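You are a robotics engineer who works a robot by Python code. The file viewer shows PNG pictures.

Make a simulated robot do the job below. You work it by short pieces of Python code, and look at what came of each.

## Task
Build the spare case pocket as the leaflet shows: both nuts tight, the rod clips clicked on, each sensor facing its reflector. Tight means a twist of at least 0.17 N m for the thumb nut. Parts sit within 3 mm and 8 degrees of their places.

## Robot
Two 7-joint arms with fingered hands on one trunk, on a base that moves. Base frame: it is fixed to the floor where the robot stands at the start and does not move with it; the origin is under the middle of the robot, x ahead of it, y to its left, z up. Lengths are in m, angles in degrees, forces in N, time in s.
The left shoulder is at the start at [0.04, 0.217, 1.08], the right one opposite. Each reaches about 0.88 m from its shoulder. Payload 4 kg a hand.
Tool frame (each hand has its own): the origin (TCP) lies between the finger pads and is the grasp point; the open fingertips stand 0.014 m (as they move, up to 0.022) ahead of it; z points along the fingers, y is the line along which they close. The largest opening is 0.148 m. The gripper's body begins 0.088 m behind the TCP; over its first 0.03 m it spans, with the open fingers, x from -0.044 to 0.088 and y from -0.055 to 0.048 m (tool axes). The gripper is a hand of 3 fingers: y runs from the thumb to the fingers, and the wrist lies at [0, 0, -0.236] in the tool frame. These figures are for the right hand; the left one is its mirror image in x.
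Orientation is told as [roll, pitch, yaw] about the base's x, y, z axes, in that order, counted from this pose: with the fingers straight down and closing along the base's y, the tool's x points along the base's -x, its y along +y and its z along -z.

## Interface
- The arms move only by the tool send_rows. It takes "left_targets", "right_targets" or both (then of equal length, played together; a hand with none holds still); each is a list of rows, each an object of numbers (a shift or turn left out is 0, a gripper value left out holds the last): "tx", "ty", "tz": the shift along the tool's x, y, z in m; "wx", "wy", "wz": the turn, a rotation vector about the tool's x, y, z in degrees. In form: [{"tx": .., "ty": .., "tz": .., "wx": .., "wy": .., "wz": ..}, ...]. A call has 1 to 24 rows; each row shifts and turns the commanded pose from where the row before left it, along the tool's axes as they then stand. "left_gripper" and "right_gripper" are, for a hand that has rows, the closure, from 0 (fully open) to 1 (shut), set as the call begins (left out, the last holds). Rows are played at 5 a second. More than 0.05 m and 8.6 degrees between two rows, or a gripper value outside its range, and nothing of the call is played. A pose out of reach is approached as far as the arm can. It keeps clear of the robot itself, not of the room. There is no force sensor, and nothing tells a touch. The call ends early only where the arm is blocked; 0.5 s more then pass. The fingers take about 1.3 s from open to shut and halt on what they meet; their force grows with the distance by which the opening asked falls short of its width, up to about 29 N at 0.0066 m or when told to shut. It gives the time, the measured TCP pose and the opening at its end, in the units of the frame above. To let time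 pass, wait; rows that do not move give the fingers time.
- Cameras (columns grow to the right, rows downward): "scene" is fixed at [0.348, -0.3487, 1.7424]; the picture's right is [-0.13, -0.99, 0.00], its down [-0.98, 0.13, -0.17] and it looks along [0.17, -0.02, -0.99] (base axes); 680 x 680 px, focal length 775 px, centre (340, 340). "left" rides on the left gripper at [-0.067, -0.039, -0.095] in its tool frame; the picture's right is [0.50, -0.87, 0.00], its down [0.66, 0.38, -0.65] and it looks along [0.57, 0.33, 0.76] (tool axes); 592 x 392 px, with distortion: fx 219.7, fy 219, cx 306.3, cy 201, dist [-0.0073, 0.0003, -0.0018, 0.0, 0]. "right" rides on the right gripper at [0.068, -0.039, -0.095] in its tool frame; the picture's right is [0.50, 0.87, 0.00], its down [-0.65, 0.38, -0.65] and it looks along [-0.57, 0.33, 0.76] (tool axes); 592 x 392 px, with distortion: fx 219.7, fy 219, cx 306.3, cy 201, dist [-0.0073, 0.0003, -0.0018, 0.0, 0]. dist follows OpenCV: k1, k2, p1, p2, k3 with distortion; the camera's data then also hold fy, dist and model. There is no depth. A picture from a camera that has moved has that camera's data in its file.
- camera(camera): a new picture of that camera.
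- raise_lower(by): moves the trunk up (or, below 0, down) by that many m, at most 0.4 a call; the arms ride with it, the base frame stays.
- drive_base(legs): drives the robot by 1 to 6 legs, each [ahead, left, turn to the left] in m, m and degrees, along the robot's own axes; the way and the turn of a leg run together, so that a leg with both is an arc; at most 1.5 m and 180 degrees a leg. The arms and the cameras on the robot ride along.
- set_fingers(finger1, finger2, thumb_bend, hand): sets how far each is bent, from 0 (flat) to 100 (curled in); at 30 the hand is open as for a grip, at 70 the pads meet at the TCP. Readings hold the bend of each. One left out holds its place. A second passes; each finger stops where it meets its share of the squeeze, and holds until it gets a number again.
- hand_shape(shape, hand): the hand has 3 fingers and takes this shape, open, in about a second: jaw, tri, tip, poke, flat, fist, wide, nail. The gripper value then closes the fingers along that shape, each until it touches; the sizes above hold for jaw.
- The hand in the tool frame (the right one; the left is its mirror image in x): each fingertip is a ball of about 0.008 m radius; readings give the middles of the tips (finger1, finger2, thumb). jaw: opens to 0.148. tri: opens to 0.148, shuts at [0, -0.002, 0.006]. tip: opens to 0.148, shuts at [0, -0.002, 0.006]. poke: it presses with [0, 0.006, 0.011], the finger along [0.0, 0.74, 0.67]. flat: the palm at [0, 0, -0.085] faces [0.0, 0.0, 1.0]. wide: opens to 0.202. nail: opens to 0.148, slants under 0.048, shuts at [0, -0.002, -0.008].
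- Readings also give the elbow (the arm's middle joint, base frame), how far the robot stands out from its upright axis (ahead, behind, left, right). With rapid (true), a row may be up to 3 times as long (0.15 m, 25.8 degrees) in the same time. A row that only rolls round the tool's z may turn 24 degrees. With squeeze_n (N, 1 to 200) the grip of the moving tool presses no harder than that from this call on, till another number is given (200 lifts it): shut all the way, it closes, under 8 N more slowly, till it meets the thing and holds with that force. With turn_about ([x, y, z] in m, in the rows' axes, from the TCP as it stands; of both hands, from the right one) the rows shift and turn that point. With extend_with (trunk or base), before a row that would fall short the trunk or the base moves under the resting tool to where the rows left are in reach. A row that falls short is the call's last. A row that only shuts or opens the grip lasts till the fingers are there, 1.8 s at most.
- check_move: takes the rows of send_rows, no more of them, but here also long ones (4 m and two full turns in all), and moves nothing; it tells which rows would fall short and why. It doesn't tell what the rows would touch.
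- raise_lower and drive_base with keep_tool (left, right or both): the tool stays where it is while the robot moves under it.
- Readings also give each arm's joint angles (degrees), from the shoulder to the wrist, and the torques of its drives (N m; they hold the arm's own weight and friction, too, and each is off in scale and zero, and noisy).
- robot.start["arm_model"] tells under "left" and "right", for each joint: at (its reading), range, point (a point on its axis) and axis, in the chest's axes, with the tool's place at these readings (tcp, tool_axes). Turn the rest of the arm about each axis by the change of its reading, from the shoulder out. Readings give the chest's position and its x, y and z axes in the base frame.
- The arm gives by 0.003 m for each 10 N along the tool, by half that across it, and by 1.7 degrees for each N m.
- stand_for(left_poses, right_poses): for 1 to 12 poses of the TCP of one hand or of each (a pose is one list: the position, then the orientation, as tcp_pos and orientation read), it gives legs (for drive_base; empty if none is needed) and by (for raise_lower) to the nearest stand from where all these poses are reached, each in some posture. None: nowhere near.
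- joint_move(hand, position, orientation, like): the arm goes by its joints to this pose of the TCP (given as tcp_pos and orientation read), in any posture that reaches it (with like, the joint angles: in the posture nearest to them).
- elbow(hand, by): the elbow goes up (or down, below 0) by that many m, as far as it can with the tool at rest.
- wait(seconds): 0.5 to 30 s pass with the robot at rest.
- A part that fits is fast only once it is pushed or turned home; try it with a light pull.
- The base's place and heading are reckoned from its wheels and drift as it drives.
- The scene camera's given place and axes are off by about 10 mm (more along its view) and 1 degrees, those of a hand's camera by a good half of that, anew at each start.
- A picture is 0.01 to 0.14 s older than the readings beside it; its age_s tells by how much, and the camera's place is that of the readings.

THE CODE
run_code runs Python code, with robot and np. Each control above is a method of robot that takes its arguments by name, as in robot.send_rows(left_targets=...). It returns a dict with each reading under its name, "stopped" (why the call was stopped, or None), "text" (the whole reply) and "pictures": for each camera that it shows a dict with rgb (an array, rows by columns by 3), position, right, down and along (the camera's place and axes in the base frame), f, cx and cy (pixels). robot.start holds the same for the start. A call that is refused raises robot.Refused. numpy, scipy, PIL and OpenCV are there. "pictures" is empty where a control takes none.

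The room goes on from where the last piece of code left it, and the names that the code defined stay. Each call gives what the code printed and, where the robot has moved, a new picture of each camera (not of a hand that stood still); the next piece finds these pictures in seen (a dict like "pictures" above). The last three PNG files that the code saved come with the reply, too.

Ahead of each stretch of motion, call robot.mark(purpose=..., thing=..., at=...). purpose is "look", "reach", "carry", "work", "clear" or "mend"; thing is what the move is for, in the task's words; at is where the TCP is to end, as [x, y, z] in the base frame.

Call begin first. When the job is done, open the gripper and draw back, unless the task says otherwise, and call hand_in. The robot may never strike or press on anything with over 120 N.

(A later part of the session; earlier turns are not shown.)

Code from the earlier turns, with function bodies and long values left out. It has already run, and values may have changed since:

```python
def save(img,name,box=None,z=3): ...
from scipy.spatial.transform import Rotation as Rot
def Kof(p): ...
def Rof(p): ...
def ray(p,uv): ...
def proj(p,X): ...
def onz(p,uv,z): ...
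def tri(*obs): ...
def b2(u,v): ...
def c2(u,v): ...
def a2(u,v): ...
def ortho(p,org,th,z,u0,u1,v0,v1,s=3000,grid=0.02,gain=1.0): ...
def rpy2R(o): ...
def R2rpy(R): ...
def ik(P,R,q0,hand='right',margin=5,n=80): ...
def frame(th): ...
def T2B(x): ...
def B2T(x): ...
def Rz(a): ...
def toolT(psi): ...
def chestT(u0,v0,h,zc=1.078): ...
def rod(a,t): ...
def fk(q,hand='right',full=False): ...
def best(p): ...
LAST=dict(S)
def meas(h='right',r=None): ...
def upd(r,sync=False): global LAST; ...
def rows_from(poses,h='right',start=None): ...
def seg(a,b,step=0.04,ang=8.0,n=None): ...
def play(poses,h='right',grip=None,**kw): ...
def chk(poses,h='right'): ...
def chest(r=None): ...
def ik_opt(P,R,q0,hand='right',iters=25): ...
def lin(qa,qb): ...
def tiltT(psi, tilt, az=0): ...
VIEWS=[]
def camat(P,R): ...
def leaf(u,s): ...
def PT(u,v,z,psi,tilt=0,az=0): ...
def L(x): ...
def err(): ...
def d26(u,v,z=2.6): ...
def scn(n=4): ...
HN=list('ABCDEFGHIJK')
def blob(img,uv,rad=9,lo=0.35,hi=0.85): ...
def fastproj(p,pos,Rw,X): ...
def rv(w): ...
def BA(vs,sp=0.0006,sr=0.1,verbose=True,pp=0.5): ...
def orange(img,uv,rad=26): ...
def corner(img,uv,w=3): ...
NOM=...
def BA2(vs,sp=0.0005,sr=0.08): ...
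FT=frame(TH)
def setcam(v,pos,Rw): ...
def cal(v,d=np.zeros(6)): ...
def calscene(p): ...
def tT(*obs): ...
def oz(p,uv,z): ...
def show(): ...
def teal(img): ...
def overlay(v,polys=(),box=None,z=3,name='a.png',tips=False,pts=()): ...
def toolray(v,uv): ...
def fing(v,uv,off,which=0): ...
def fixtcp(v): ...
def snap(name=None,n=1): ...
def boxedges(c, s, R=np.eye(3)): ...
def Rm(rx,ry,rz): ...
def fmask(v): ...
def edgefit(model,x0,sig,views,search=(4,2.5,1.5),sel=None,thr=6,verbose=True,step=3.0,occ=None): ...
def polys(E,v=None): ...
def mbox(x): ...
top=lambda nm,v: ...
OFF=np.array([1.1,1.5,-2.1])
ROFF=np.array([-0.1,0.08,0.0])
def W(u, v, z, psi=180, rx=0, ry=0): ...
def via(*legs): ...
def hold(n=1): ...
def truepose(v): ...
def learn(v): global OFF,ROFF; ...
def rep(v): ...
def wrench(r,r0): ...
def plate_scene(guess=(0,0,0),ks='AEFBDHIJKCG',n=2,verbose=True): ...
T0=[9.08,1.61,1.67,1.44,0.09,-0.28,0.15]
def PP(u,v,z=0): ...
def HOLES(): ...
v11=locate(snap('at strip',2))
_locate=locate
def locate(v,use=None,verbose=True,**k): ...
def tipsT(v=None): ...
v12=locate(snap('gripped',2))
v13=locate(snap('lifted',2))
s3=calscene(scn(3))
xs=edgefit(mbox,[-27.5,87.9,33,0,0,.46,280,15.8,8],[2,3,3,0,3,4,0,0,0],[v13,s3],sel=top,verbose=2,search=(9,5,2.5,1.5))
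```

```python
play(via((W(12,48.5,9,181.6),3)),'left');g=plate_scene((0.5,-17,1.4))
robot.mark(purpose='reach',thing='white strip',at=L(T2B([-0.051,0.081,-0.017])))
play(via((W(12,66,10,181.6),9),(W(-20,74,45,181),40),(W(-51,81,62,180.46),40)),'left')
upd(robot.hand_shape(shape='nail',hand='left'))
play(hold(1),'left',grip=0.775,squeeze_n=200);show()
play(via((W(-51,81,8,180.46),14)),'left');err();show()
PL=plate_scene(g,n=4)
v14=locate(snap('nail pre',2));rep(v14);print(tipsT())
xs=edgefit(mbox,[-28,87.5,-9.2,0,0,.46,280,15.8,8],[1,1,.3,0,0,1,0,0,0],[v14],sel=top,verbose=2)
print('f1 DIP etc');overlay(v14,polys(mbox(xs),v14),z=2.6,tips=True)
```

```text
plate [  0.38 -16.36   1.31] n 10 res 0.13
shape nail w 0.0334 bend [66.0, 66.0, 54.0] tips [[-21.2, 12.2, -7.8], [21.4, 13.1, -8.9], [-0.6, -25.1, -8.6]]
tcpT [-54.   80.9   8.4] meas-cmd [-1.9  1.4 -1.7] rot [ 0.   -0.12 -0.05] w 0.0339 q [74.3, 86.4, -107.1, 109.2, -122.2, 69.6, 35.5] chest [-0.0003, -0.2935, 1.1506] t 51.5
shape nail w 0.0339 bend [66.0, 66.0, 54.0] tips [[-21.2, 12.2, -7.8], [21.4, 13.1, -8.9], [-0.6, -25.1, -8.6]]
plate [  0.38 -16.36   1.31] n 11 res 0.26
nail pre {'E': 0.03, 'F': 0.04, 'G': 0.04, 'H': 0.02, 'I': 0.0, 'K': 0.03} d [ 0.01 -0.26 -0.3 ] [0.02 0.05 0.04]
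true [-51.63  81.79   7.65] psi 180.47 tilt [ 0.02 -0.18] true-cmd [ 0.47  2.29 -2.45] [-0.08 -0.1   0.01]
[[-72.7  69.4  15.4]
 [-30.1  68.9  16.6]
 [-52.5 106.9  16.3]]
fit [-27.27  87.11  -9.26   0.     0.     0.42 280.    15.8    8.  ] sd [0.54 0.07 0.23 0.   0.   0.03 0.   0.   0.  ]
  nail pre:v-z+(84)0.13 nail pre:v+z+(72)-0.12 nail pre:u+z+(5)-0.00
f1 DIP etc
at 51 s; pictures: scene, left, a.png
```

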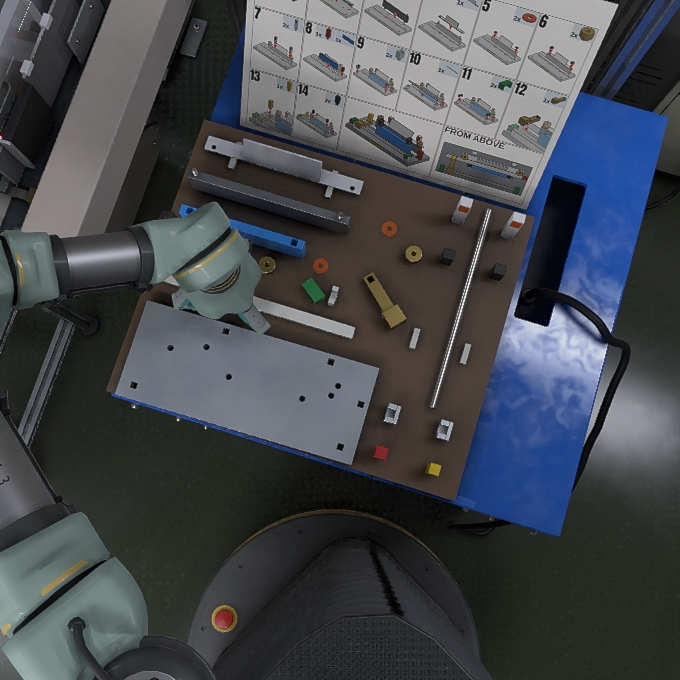

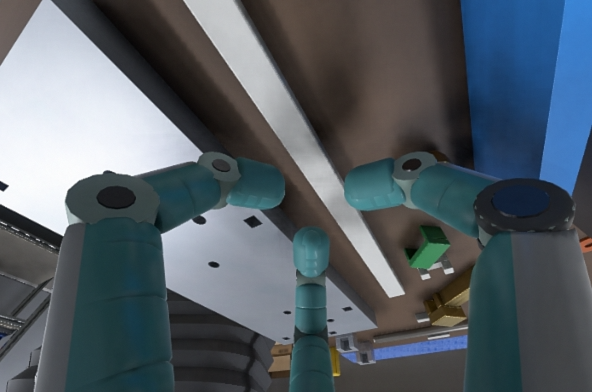

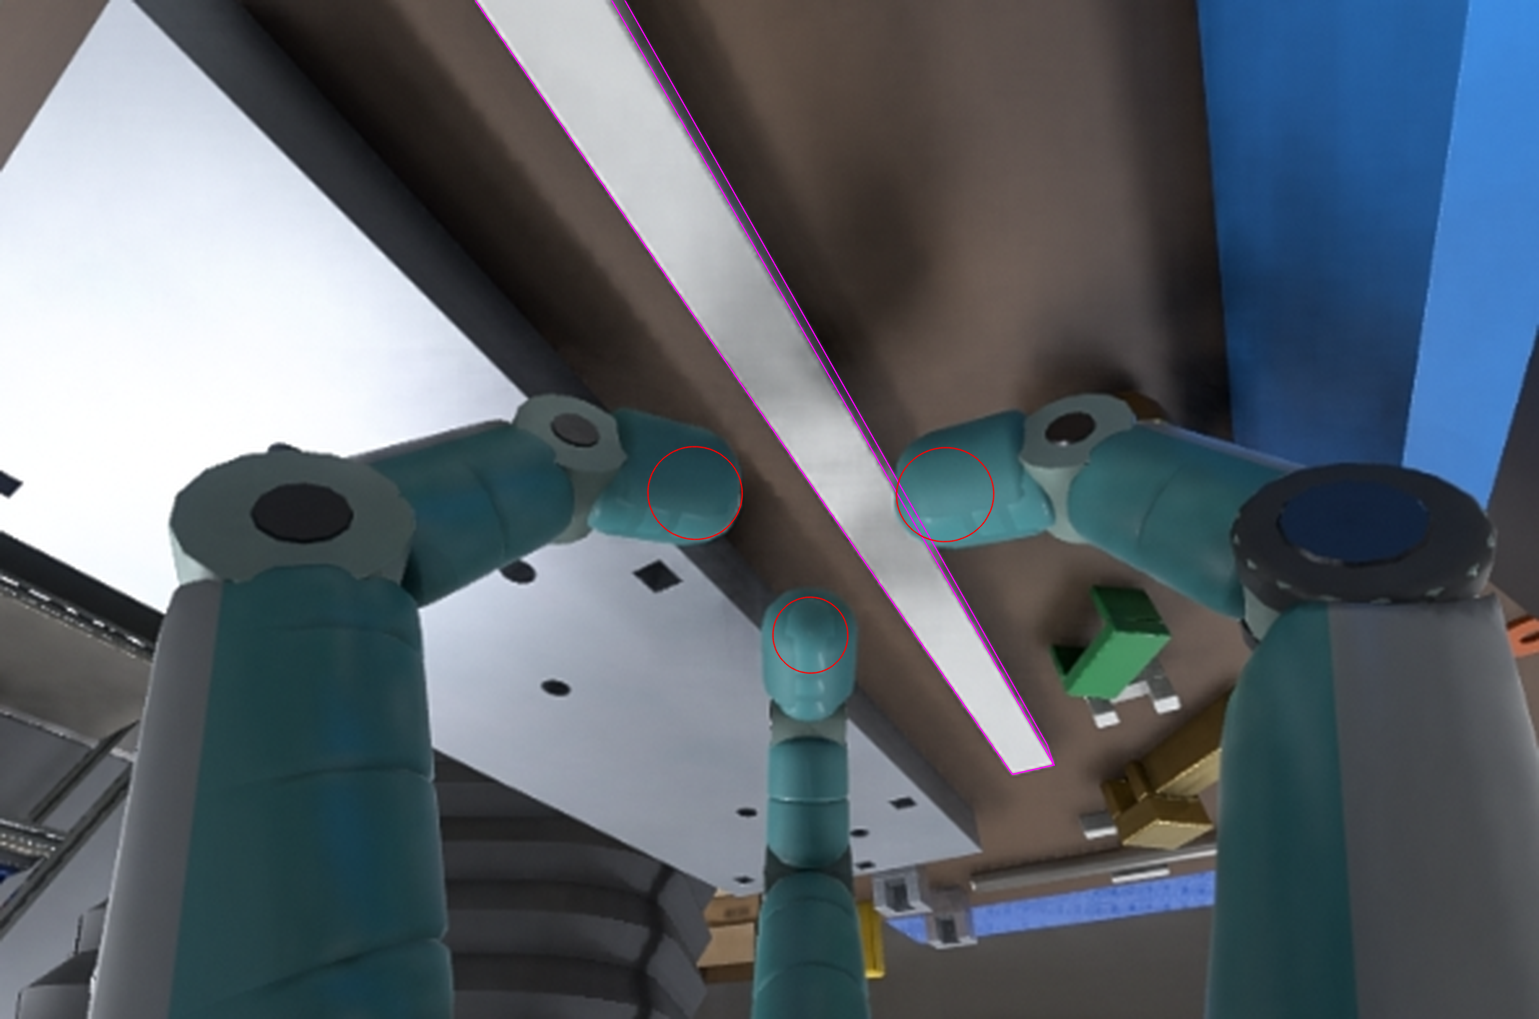

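```python
learn(v14);T0=LAST['left_joint torques']
play(via((W(-51.3,81.0,-8,180.46),8),(W(-51.3,81.0,-18,180.46),3)),'left');err();show();print(wrench(LAST,T0))
v15=locate(snap('nail down',2));rep(v15);print(tipsT())
overlay(v15,polys(mbox(xs),v15),z=5,tips=True,box=(170,90,470,300))
```

```text
tcpT [-53.6  80.7 -18.6] meas-cmd [-1.8  1.9 -3.1] rot [ 0.02 -0.3   0.06] w 0.0339 q [70.9, 84.1, -108.3, 106.5, -121.8, 64.3, 37.9] chest [-0.0004, -0.2935, 1.1506] t 53.2
shape nail w 0.0339 bend [66.0, 66.0, 54.0] tips [[-21.2, 12.2, -7.8], [21.4, 13.1, -8.9], [-0.6, -25.1, -8.6]]
(array([-0.9, -1.1,  3.3]), array([-0.3 ,  0.96,  0.82,  0.24, -0.05,  0.01,  0.06]))
nail down {'C': 0.07, 'E': 0.03, 'F': 0.18, 'G': 0.03, 'H': 0.05, 'K': 0.09} d [-1.44  0.31 -0.45] [-0.03  0.01 -0.01]
true [-52.03  81.8  -18.42] psi 180.49 tilt [ 0.08 -0.19] true-cmd [-0.26  3.09 -2.87] [-0.   -0.29  0.04]
[[-73.2  69.4 -10.7]
 [-30.6  68.9  -9.5]
 [-52.9 106.9  -9.8]]
at 53 s; pictures: scene, left, a.png
```

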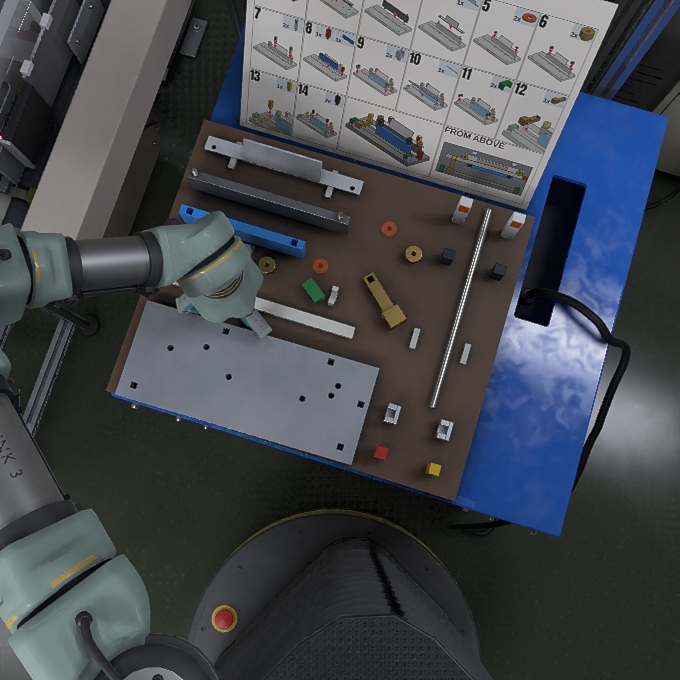

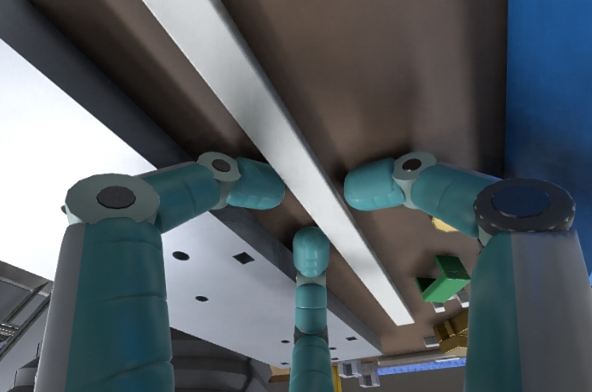

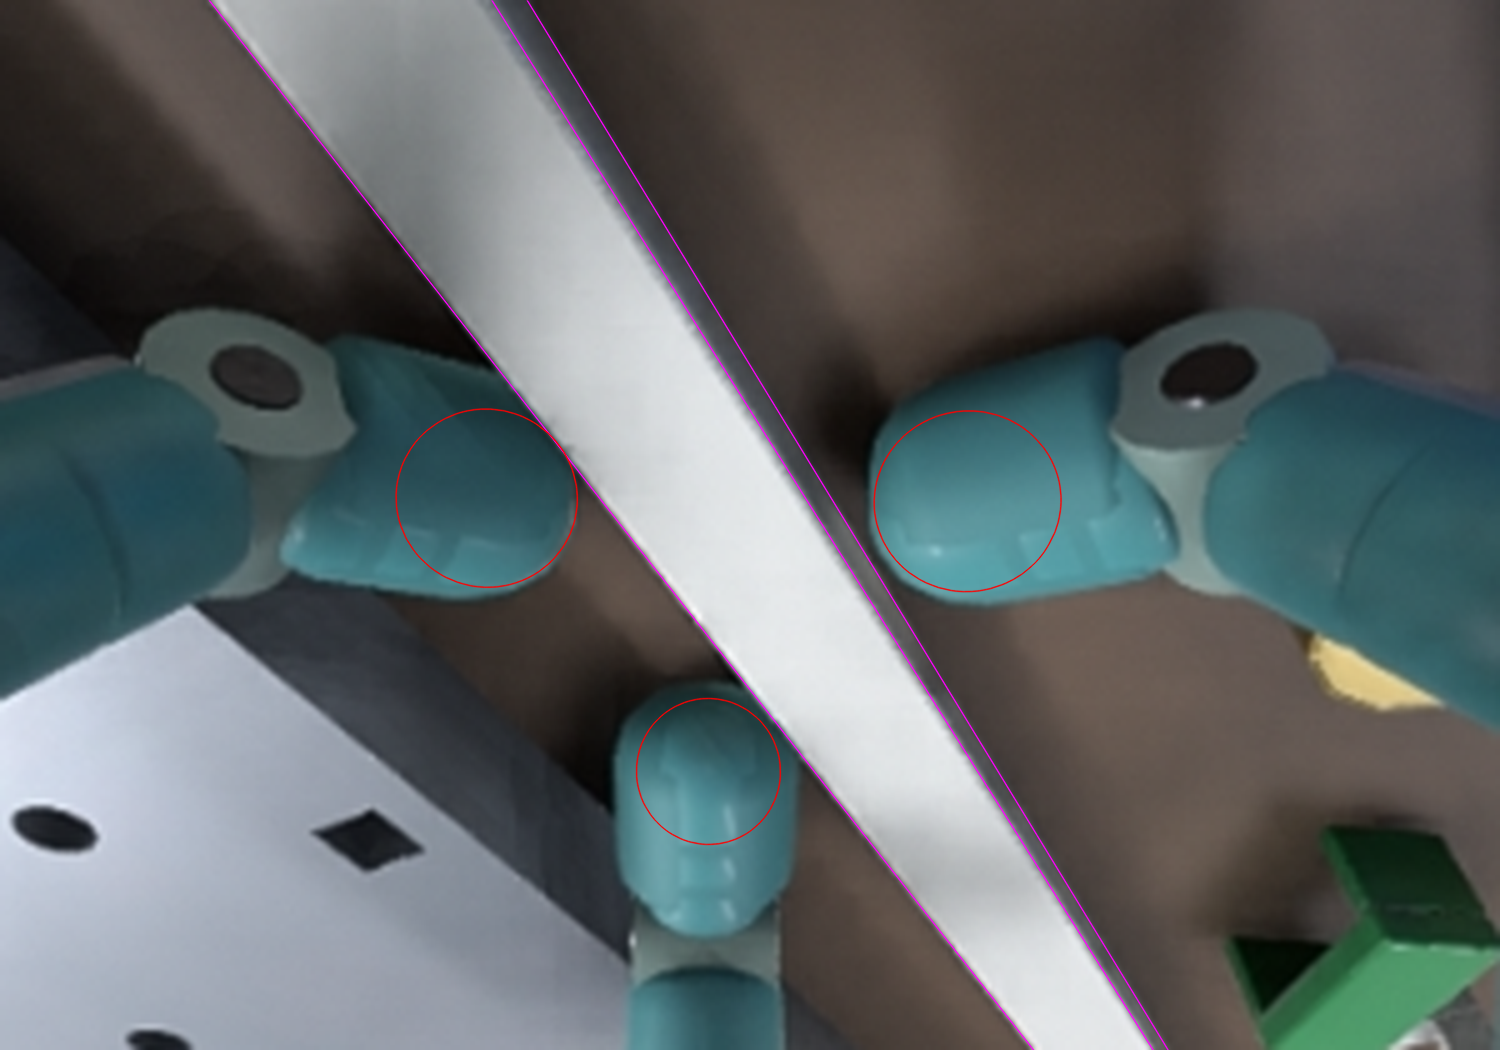

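```python
learn(v15)
play(via((W(-51.8,81.3,-21.6,180.46),2)),'left');err();show();print(wrench(LAST,T0))
v16=locate(snap('nail down2',2));rep(v16);print(tipsT())
```

```text
tcpT [-53.   80.5 -18.2] meas-cmd [-1.4  2.3  0.5] rot [-0.    0.01  0.09] w 0.0339 q [70.8, 83.7, -108.3, 106.4, -122.3, 64.7, 38.3] chest [-0.0009, -0.2936, 1.1507] t 54.2
shape nail w 0.0339 bend [66.0, 66.0, 54.0] tips [[-21.2, 12.2, -7.8], [21.4, 13.1, -8.9], [-0.1, -23.7, -7.8]]
(array([-0. , -1.2,  0.1]), array([-0.09,  0.09, -0.81,  0.37,  0.13,  0.1 ,  0.  ]))
nail down2 {'C': 0.07, 'E': 0.05, 'F': 0.06, 'G': 0.07, 'H': 0.1, 'K': 0.12} d [-0.8   0.52 -0.92] [-0.01  0.02  0.06]
true [-51.61  81.49 -19.26] psi 180.53 tilt [-0.02  0.28] true-cmd [-0.07  3.28 -0.53] [-0.02 -0.01  0.11]
[[-72.7  69.1 -11.4]
 [-30.   68.6 -10.5]
 [-51.9 105.2 -11.5]]
at 54 s; pictures: scene
```

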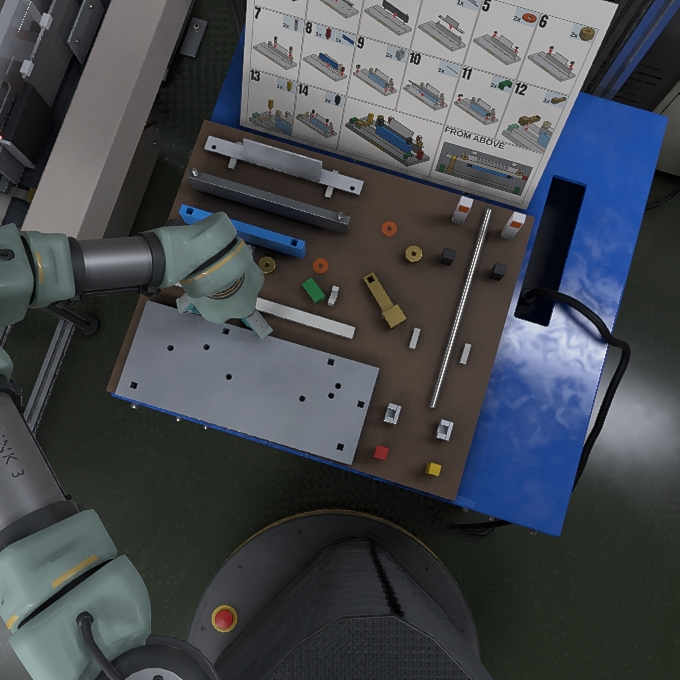

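```python
play(hold(1),'left',grip=1.0,squeeze_n=10);err();show()
v17=locate(snap('nail shut',2));rep(v17);print(tipsT())
xs=edgefit(mbox,[-28,87.4,-9.2,0,0,.46,280,15.8,8],[.5,1,1,0,1,1,0,0,0],[v17],verbose=2)
robot.mark(purpose='carry',thing='white strip',at=L(T2B(PP(-23,7,0)/1e3)))
play(via((W(-51.8,81.3,-13,180.46),4.5)),'left');err();show()
v18=locate(snap('nail lift',2));rep(v18);print(tipsT())
xs=edgefit(mbox,[-28,87.4,-3.5,0,0,.46,280,15.8,8],[.5,1,3,2,3,1,0,0,0],[v18],verbose=2,search=(7,4,2,1.5))
overlay(v18,polys(mbox(xs),v18),z=2.6,tips=True)
```

```text
tcpT [-52.8  80.5 -17.7] meas-cmd [-1.2  2.3  1. ] rot [-0.    0.01  0.09] w 0.0226 q [70.9, 83.8, -108.2, 106.4, -122.4, 64.8, 38.3] chest [-0.0003, -0.2934, 1.15] t 55.1
shape nail w 0.0226 bend [70.0, 70.0, 57.0] tips [[-14.8, 9.5, -7.8], [15.8, 8.6, -8.5], [-0.4, -21.6, -8.8]]
nail shut {'A': 0.01, 'E': 0.07, 'F': 0.13, 'G': 0.04, 'H': 0.08, 'K': 0.1} d [-0.68  0.64 -0.8 ] [0.01 0.02 0.02]
true [-51.32  81.54 -18.67] psi 180.49 tilt [0.04 0.29] true-cmd [0.22 3.33 0.05] [0.03 0.   0.07]
[[-66.   71.9 -10.8]
 [-35.4  73.1 -10.3]
 [-51.9 103.1  -9.9]]
fit [-27.88  87.1   -9.43   0.    -0.17   0.4  280.    15.8    8.  ] sd [0.49 0.1  0.26 0.   0.12 0.06 0.   0.   0.  ]
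  nail shut:v-z+(69)0.11 nail shut:v+z-(68)0.14 nail shut:v+z+(75)-0.02 nail shut:u+z+(5)-0.01 nail shut:u+v+(2)-0.77
tcpT [-52.4  78.6 -11.1] meas-cmd [-0.9  0.4 -1. ] rot [-0.1   0.01  0.09] w 0.0182 q [71.5, 84.5, -107.7, 107.4, -122.6, 66.4, 37.8] chest [0.0009, -0.2937, 1.15] t 56.1
shape nail w 0.0182 bend [73.0, 73.0, 57.0] tips [[-7.9, 8.8, -9.8], [10.7, 8.3, -9.6], [0.1, -19.1, -9.5]]
nail lift {'A': 0.02, 'E': 0.02, 'G': 0.02, 'H': 0.01} d [ 0.43  0.71 -0.86] [ 0.04 -0.01 -0.01]
true [-51.49  80.33 -12.19] psi 180.47 tilt [-0.12  0.33] true-cmd [ 0.05  2.12 -2.06] [-0.12  0.04  0.05]
[[-59.3  71.5  -2.3]
 [-40.7  72.1  -2.6]
 [-51.5  99.4  -2.7]]
fit [-27.95  86.32  -2.98   2.51   2.26   0.7  280.    15.8    8.  ] sd [0.49 0.09 0.22 0.54 0.1  0.05 0.   0.   0.  ]
  nail lift:v-z+(70)0.00 nail lift:v+z-(71)0.01 nail lift:v+z+(72)-0.01 nail lift:u+z+(5)-0.03 nail lift:u+v+(3)-0.61
at 56 s; pictures: scene, left, a.png
```

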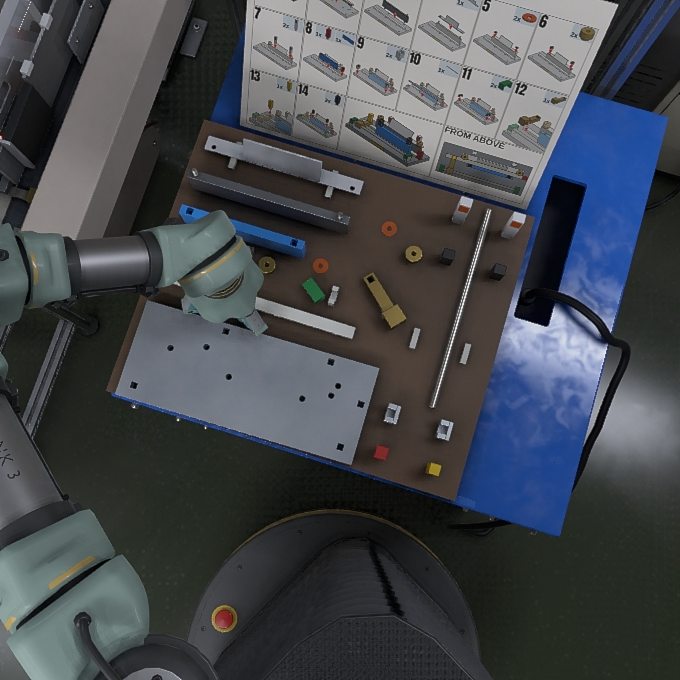

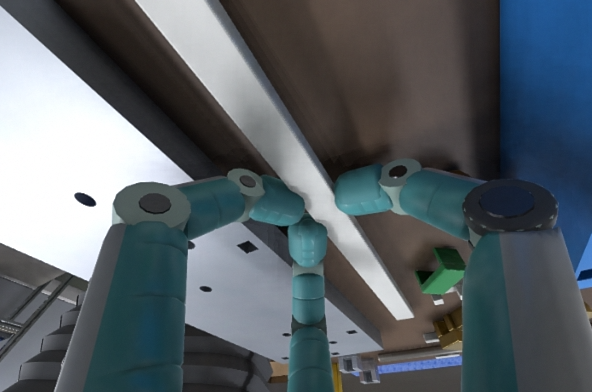

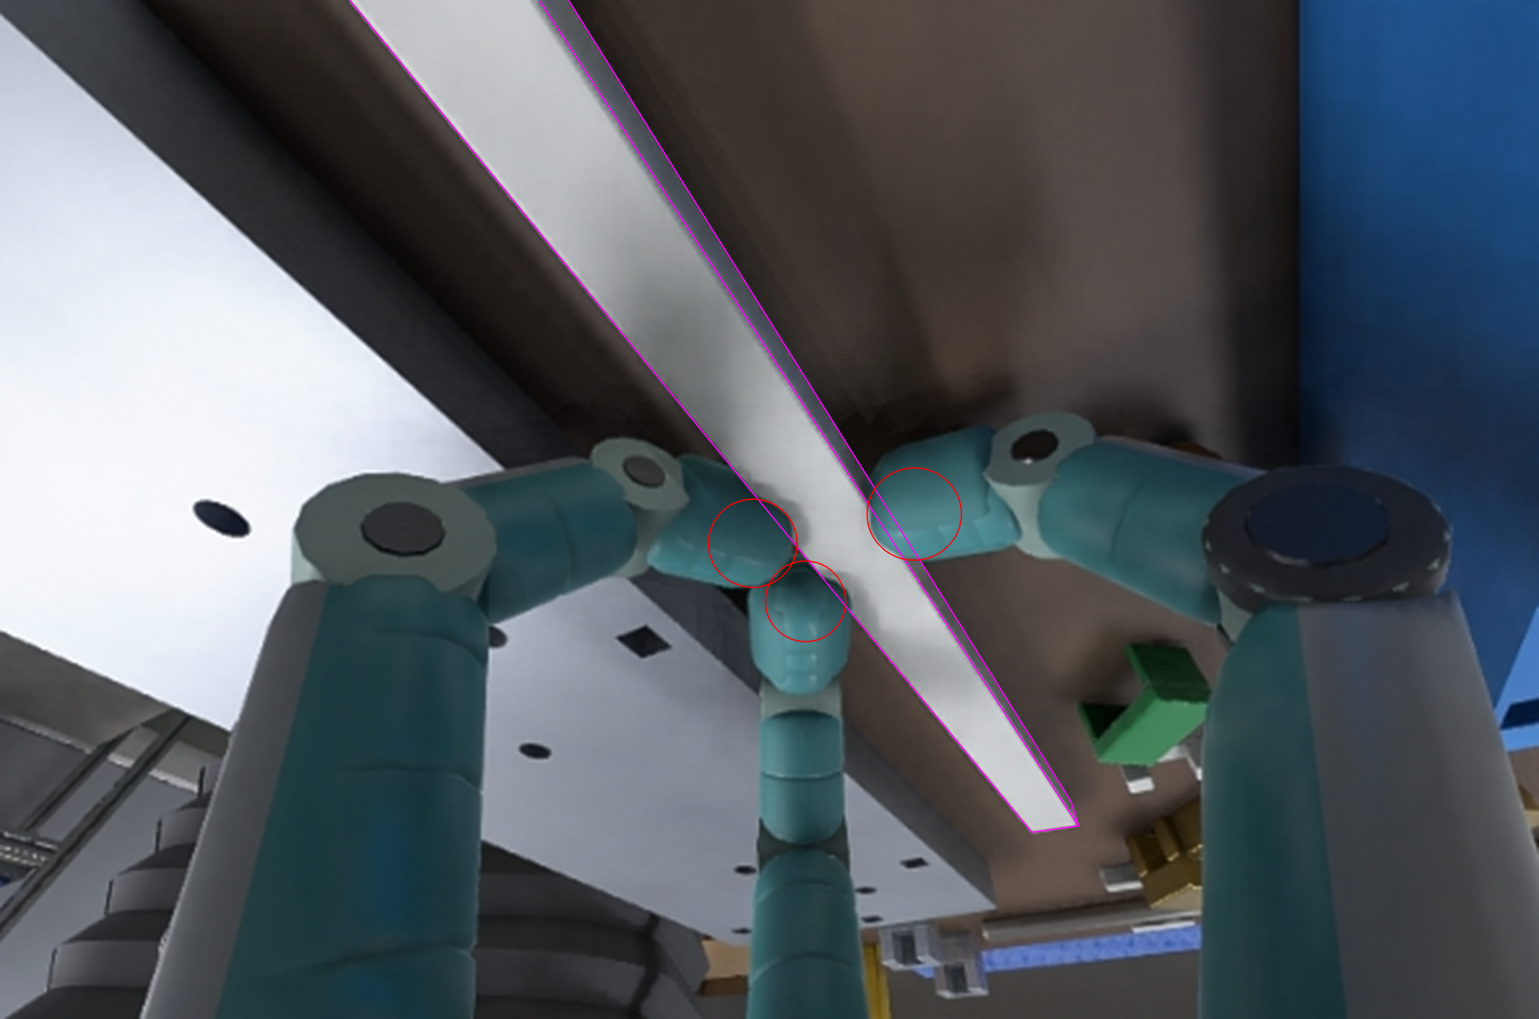

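```python
learn(v18)
play(via((W(-51.5,80.6,-4,180.3,0,-2.2),4)),'left');err();show()
v19=locate(snap('nail lift2',2));rep(v19);print(tipsT())
xs=edgefit(mbox,[-28,86.4,5.5,2.5,1,.5,280,15.8,8],[.5,1,3,3,3,2,0,0,0],[v19],verbose=2,search=(8,4,2,1.5))
overlay(v19,polys(mbox(xs),v19),z=2.6,tips=True)
```

```text
tcpT [-51.   80.9  -2.9] meas-cmd [ 0.6  2.4 -1. ] rot [ 0.1  -0.16 -0.13] w 0.0181 q [71.8, 86.3, -106.9, 107.6, -119.3, 64.6, 34.8] chest [0.0009, -0.2937, 1.15] t 57.4
shape nail w 0.0181 bend [73.0, 73.0, 56.0] tips [[-10.3, 8.0, -9.9], [10.4, 7.8, -10.2], [0.0, -19.8, -8.2]]
nail lift2 {'A': 0.02, 'D': 0.08, 'E': 0.04, 'G': 0.06, 'H': 0.07, 'I': 0.05} d [ 0.68  0.02 -1.44] [ 0.07  0.06 -0.01]
true [-51.03  80.68  -4.  ] psi 180.14 tilt [ 0.13 -2.34] true-cmd [ 0.52  2.2  -2.07] [ 0.02 -0.1  -0.11]
[[-61.7  72.6   5.4]
 [-41.   72.9   6.6]
 [-51.4 100.5   4.2]]
fit [-27.95  87.06   4.92   3.46   1.98   0.21 280.    15.8    8.  ] sd [0.49 0.1  0.25 0.55 0.11 0.05 0.   0.   0.  ]
  nail lift2:v-z+(67)0.00 nail lift2:v+z-(69)0.01 nail lift2:v+z+(72)0.00 nail lift2:u+z+(5)-0.03 nail lift2:u+v+(3)-0.48
at 57 s; pictures: scene, left, a.png
```

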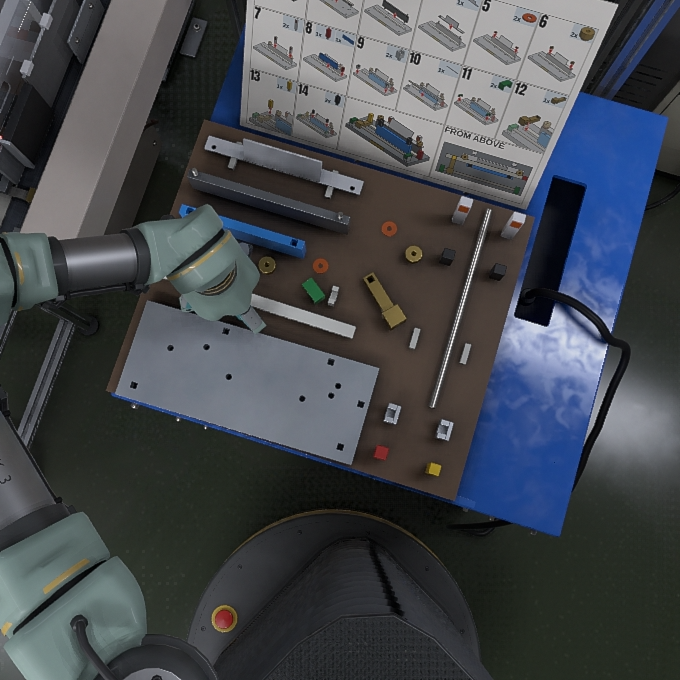

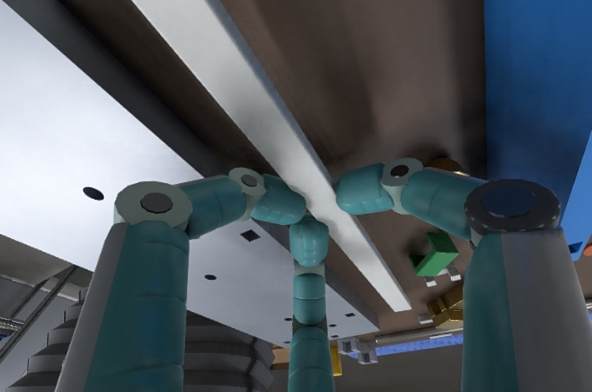

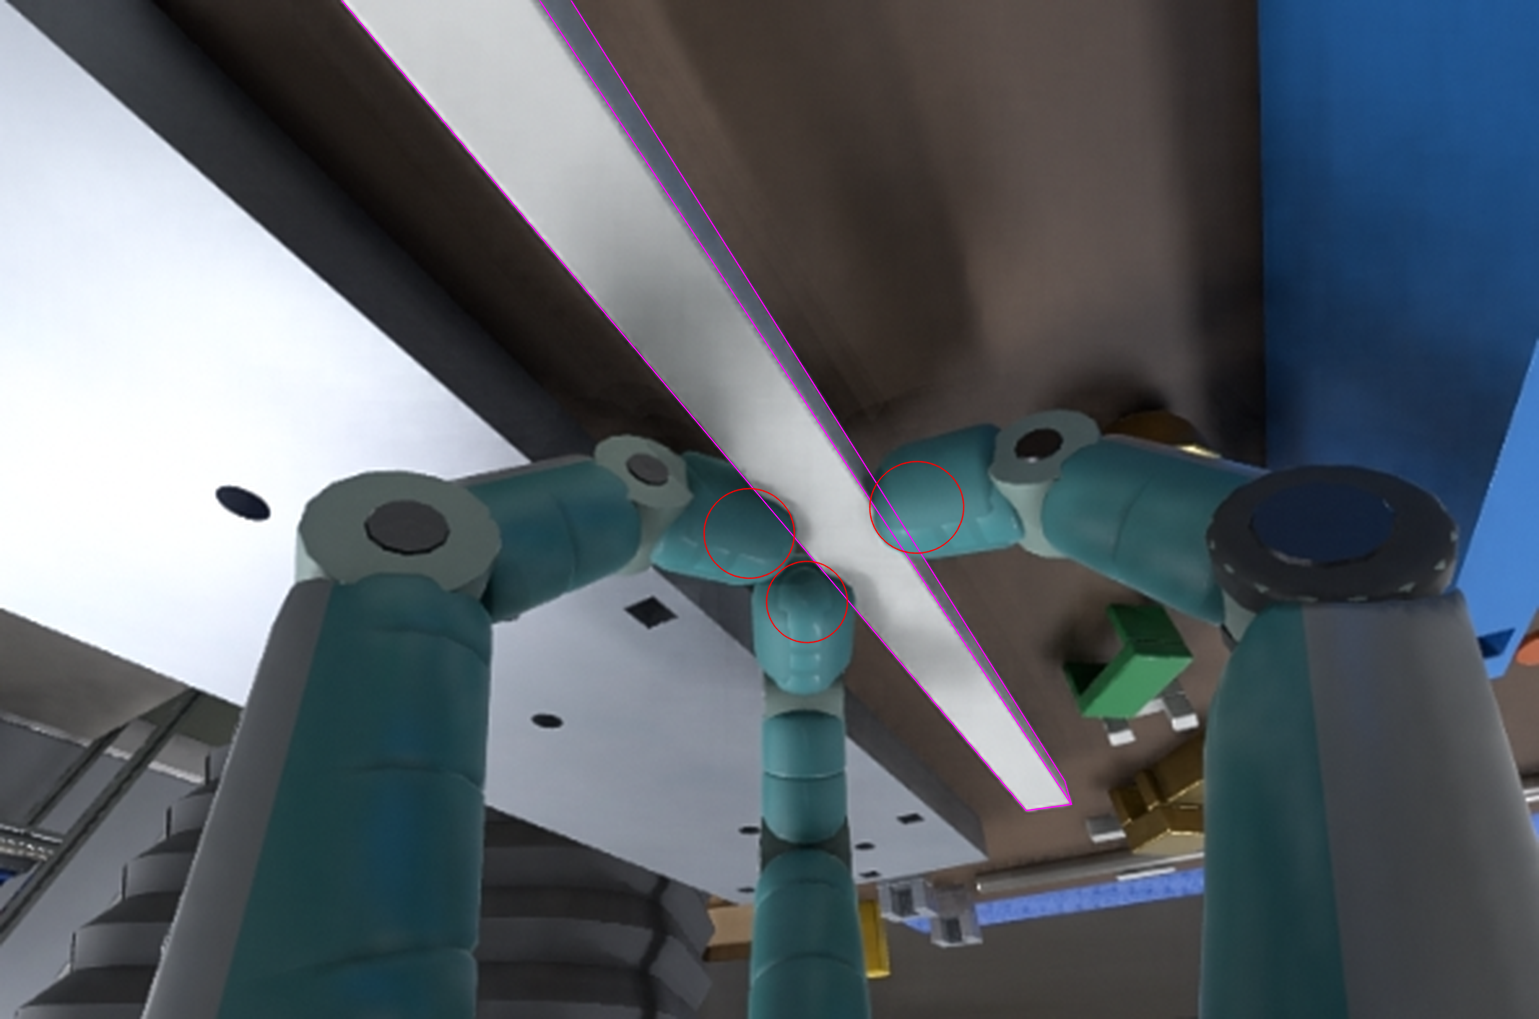

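```python
play(via((W(-51.2,80.6,8,180.3,0,-3.5),6),(W(-51.2,80.6,24,180.3,0,-4.3),8)),'left');err();show()
v20=locate(snap('nail lift3',2));rep(v20);print(tipsT());s3=calscene(scn(3))
xs=edgefit(mbox,[-28,87,33,3,1,.2,280,15.8,8],[1,2,3,3,3,2,0,0,0],[v20],verbose=2,search=(8,4,2,1.5))
xs=edgefit(mbox,xs,[2,2,3,3,3,2,0,0,0],[v20,s3],verbose=2,search=(2,1.5),sel=lambda nm,v:'tcp' in v or nm.endswith('z+'))
overlay(v20,polys(mbox(xs),v20),z=2.6,tips=True);overlay(s3,polys(mbox(xs),s3),box=(110,230,410,400),z=5,name='b.png')
```

```text
tcpT [-50.4  79.4  24.1] meas-cmd [ 0.9  0.9 -2. ] rot [ 0.01 -0.16 -0.23] w 0.0181 q [73.7, 89.4, -104.2, 109.5, -116.8, 67.9, 30.5] chest [0.0008, -0.2937, 1.15] t 59.0
shape nail w 0.0181 bend [73.0, 73.0, 56.0] tips [[-10.3, 8.0, -9.9], [10.4, 7.8, -10.2], [0.0, -19.8, -8.2]]
nail lift3 {'A': 0.02, 'E': 0.04, 'H': 0.06, 'K': 0.05} d [-0.04  0.08 -0.65] [-0.    0.05  0.06]
true [-50.67  81.2   23.33] psi 180.03 tilt [ 0.21 -4.43] true-cmd [ 0.58  2.72 -2.73] [ 0.11 -0.09 -0.21]
[[-61.7  73.2  32.4]
 [-41.1  73.4  34.3]
 [-51.3 101.   31.6]]
fit [-27.75  87.8   32.55   4.55   0.91   0.3  280.    15.8    8.  ] sd [0.92 0.1  0.27 0.56 0.13 0.06 0.   0.   0.  ]
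  nail lift3:v-z+(69)0.01 nail lift3:v+z-(69)0.11 nail lift3:v+z+(71)-0.01 nail lift3:u+z+(5)-0.12 nail lift3:u+v+(3)-0.26
fit [-26.52  87.75  32.38   4.61   1.01   0.27 280.    15.8    8.  ] sd [0.16 0.07 0.19 0.56 0.09 0.04 0.   0.   0.  ]
  nail lift3:v-z+(70)-0.00 nail lift3:v+z-(70)0.08 nail lift3:v+z+(70)0.00 nail lift3:u+z+(5)-0.06 nail lift3:u+v+(3)-0.22 sc:v-z+(66)-0.39 sc:v+z+(66)0.14 sc:u-z+(1)1.34 sc:u+z+(5)-0.01
at 59 s; pictures: scene, left, a.png, b.png
```

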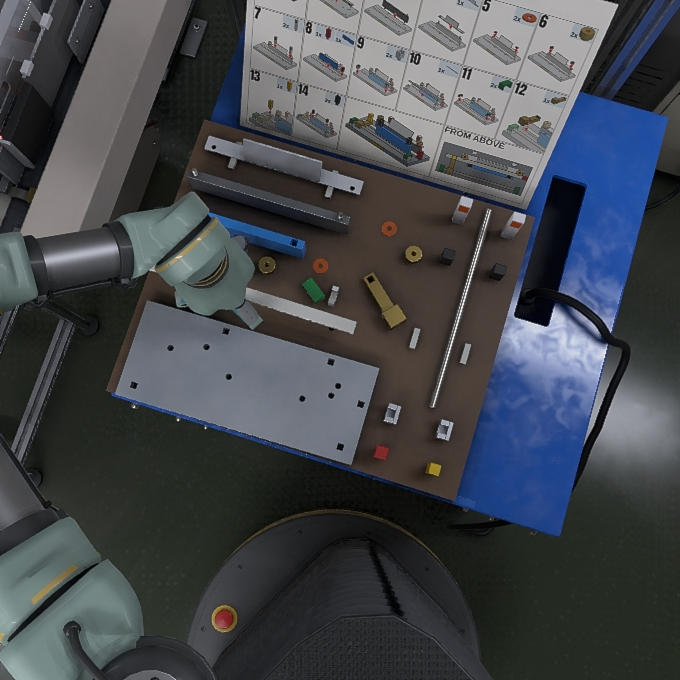

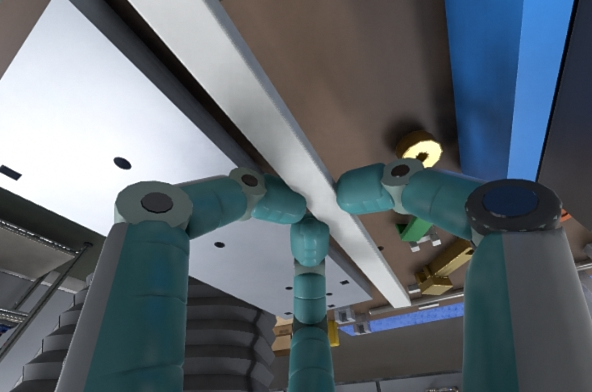

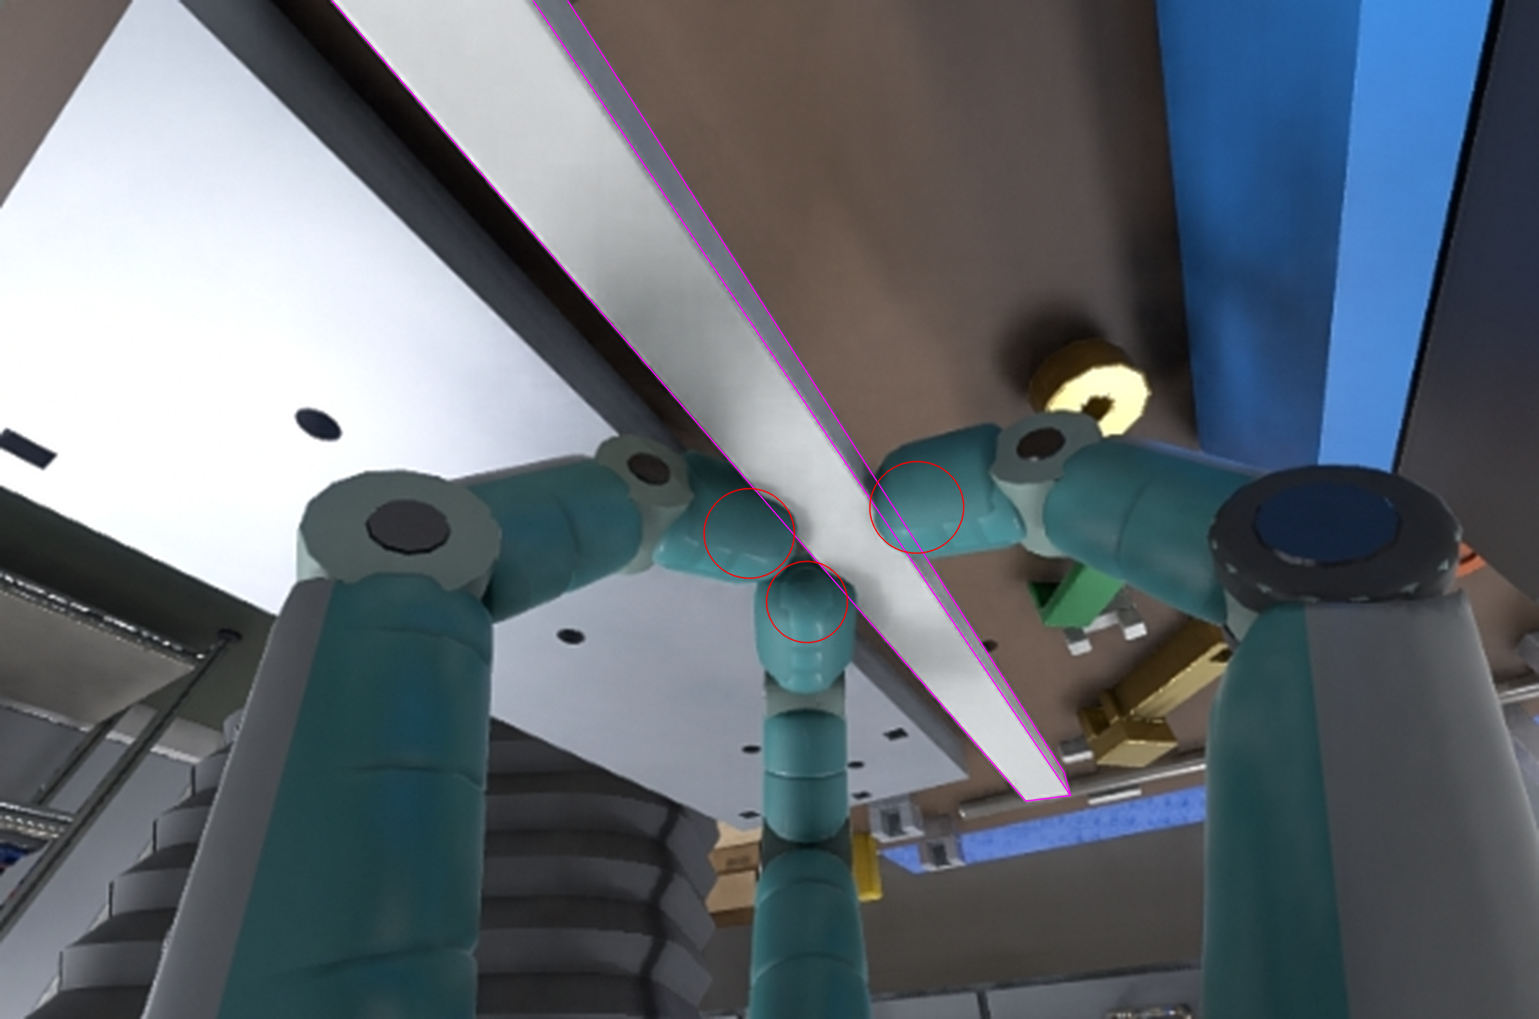

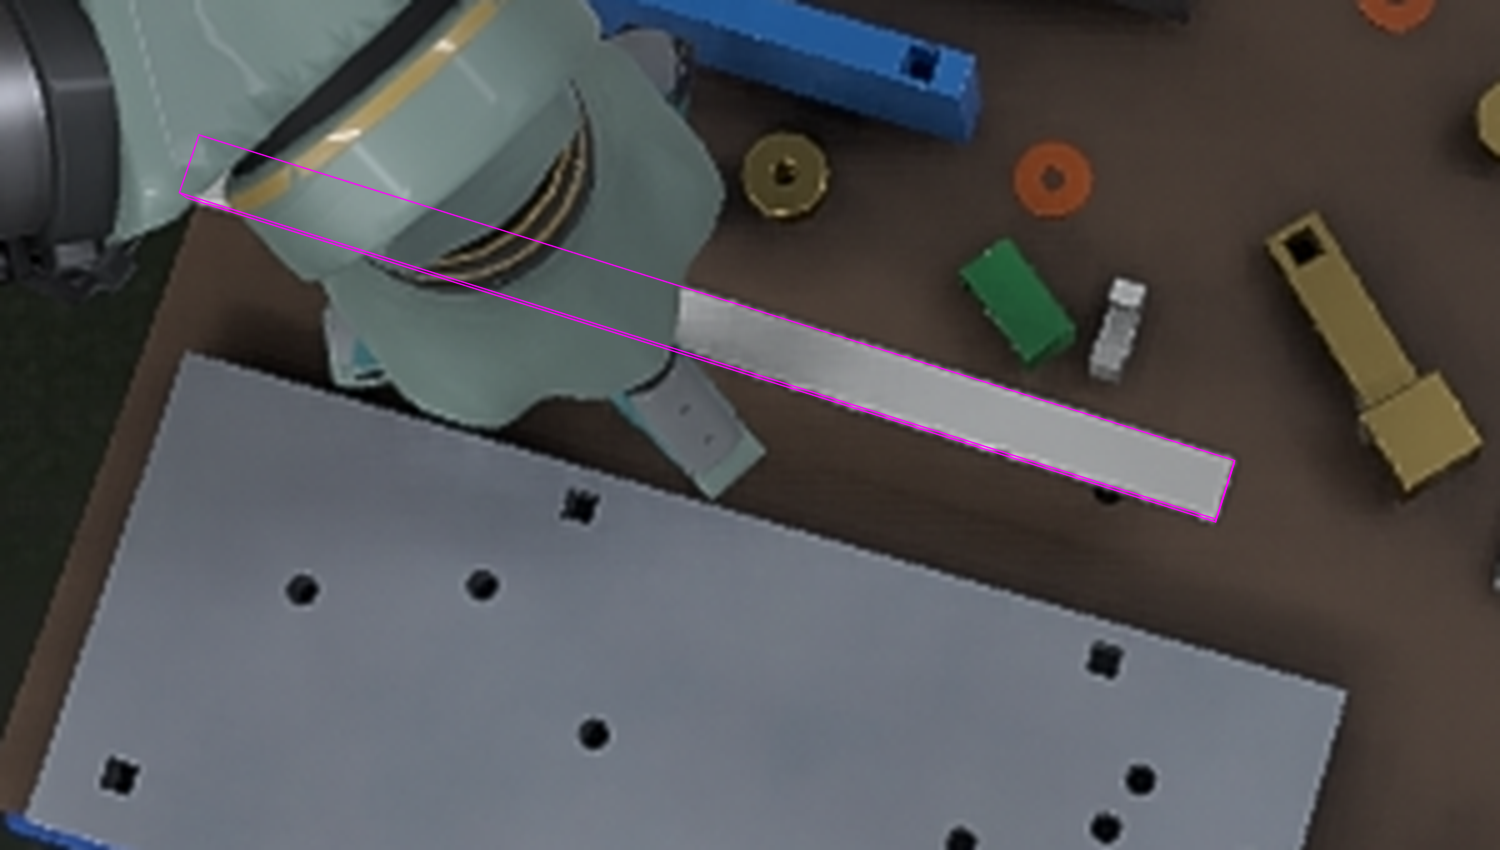

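```python
def inhand(v,x):
    P,R=v['true'];Pt=B2T(P)*1e3;Rt=FT.T@R;return Rt.T@(np.array(x[:3])-Pt),Rt.T@Rm(*x[3:6])
def WO(x,G=None):
    # commanded pose that puts the held thing at x=(u,v,z,rx,ry,yaw)
    t,Ro=G or GRIP;Rt=Rm(*x[3:6])@Ro.T;Pt=np.array(x[:3],float)-Rt@t
    return (T2B((Pt-OFF)/1e3),FT@rv(-np.radians(ROFF))@Rt)
def expect(v,G=None):
    t,Ro=G or GRIP;P,R=v['true'];Rt=FT.T@R;return np.r_[B2T(P)*1e3+Rt@t,Rot.from_matrix(Rt@Ro).as_euler('xyz',degrees=True)]
def onplate(u,v,z,yaw=0,rx=0,ry=0):return np.r_[PP(u,v,z),rx,ry,PL[2]+yaw]
def relplate(x):return np.r_[Rz(-PL[2])[:2,:2]@(np.array(x[:2])-PL[:2]),x[2:5],x[5]-PL[2]].round(2)
GRIP=inhand(v20,xs);learn(v20)
robot.mark(purpose='carry',thing='white strip',at=L(WO(onplate(0,13,8))[0]))
play(via((WO(onplate(-4,25,32)),20,3),(WO(onplate(0,13,25)),8,3)),'left');err();show()
v21=locate(snap('strip over',2));rep(v21);s3=calscene(scn(3))
x0=np.r_[expect(v21),280,15.8,8];print(relplate(x0))
xs=edgefit(mbox,x0,[2,2,3,3,3,2,0,0,0],[v21,s3],verbose=2,search=(3,2,1.5),sel=lambda nm,v:'tcp' in v or nm.endswith('z+'));print(relplate(xs))
overlay(v21,polys(mbox(xs),v21),z=2.6,pts=[PP(*NOM['A']),PP(*NOM['B'])]);overlay(s3,polys(mbox(xs),s3),box=(110,270,410,440),z=5,name='b.png')
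```

```text
tcpT [-23.  -12.1  17.3] meas-cmd [ 1.4  1.7 -1.5] rot [ 0.03 -0.25 -0.31] w 0.0182 q [69.1, 92.7, -106.2, 124.8, -123.1, 66.1, 45.1] chest [0.0006, -0.2936, 1.15] t 60.9
shape nail w 0.0182 bend [73.0, 73.0, 56.0] tips [[-10.3, 8.0, -9.9], [10.4, 7.8, -10.2], [-0.3, -19.8, -8.7]]
strip over {'C': 0.02, 'D': 0.05, 'H': 0.06, 'K': 0.05} d [0.03 0.35 0.09] [-0.    0.03  0.14]
true [-22.99 -10.83  17.07] psi 181.09 tilt [-4.37 -5.62] true-cmd [ 1.35  2.98 -1.74] [ 0.04 -0.18 -0.2 ]
[ 0.77 13.25 26.02 -0.08 -0.09  0.02]
fit [  0.68  -3.19  25.53   0.04  -0.33   1.83 280.    15.8    8.  ] sd [0.15 0.09 0.22 0.57 0.11 0.04 0.   0.   0.  ]
  strip over:v-z+(59)0.00 strip over:v+z-(45)0.05 strip over:v+z+(70)0.00 strip over:u+z+(5)0.00 strip over:u+v+(2)-0.93 sc:v-z+(63)-0.12 sc:v+z+(66)0.14 sc:u-z+(4)-0.15 sc:u+z+(5)0.14
[ 0.59 13.15 25.53  0.04 -0.33  0.52]
at 61 s; pictures: scene, left, a.png, b.png
```

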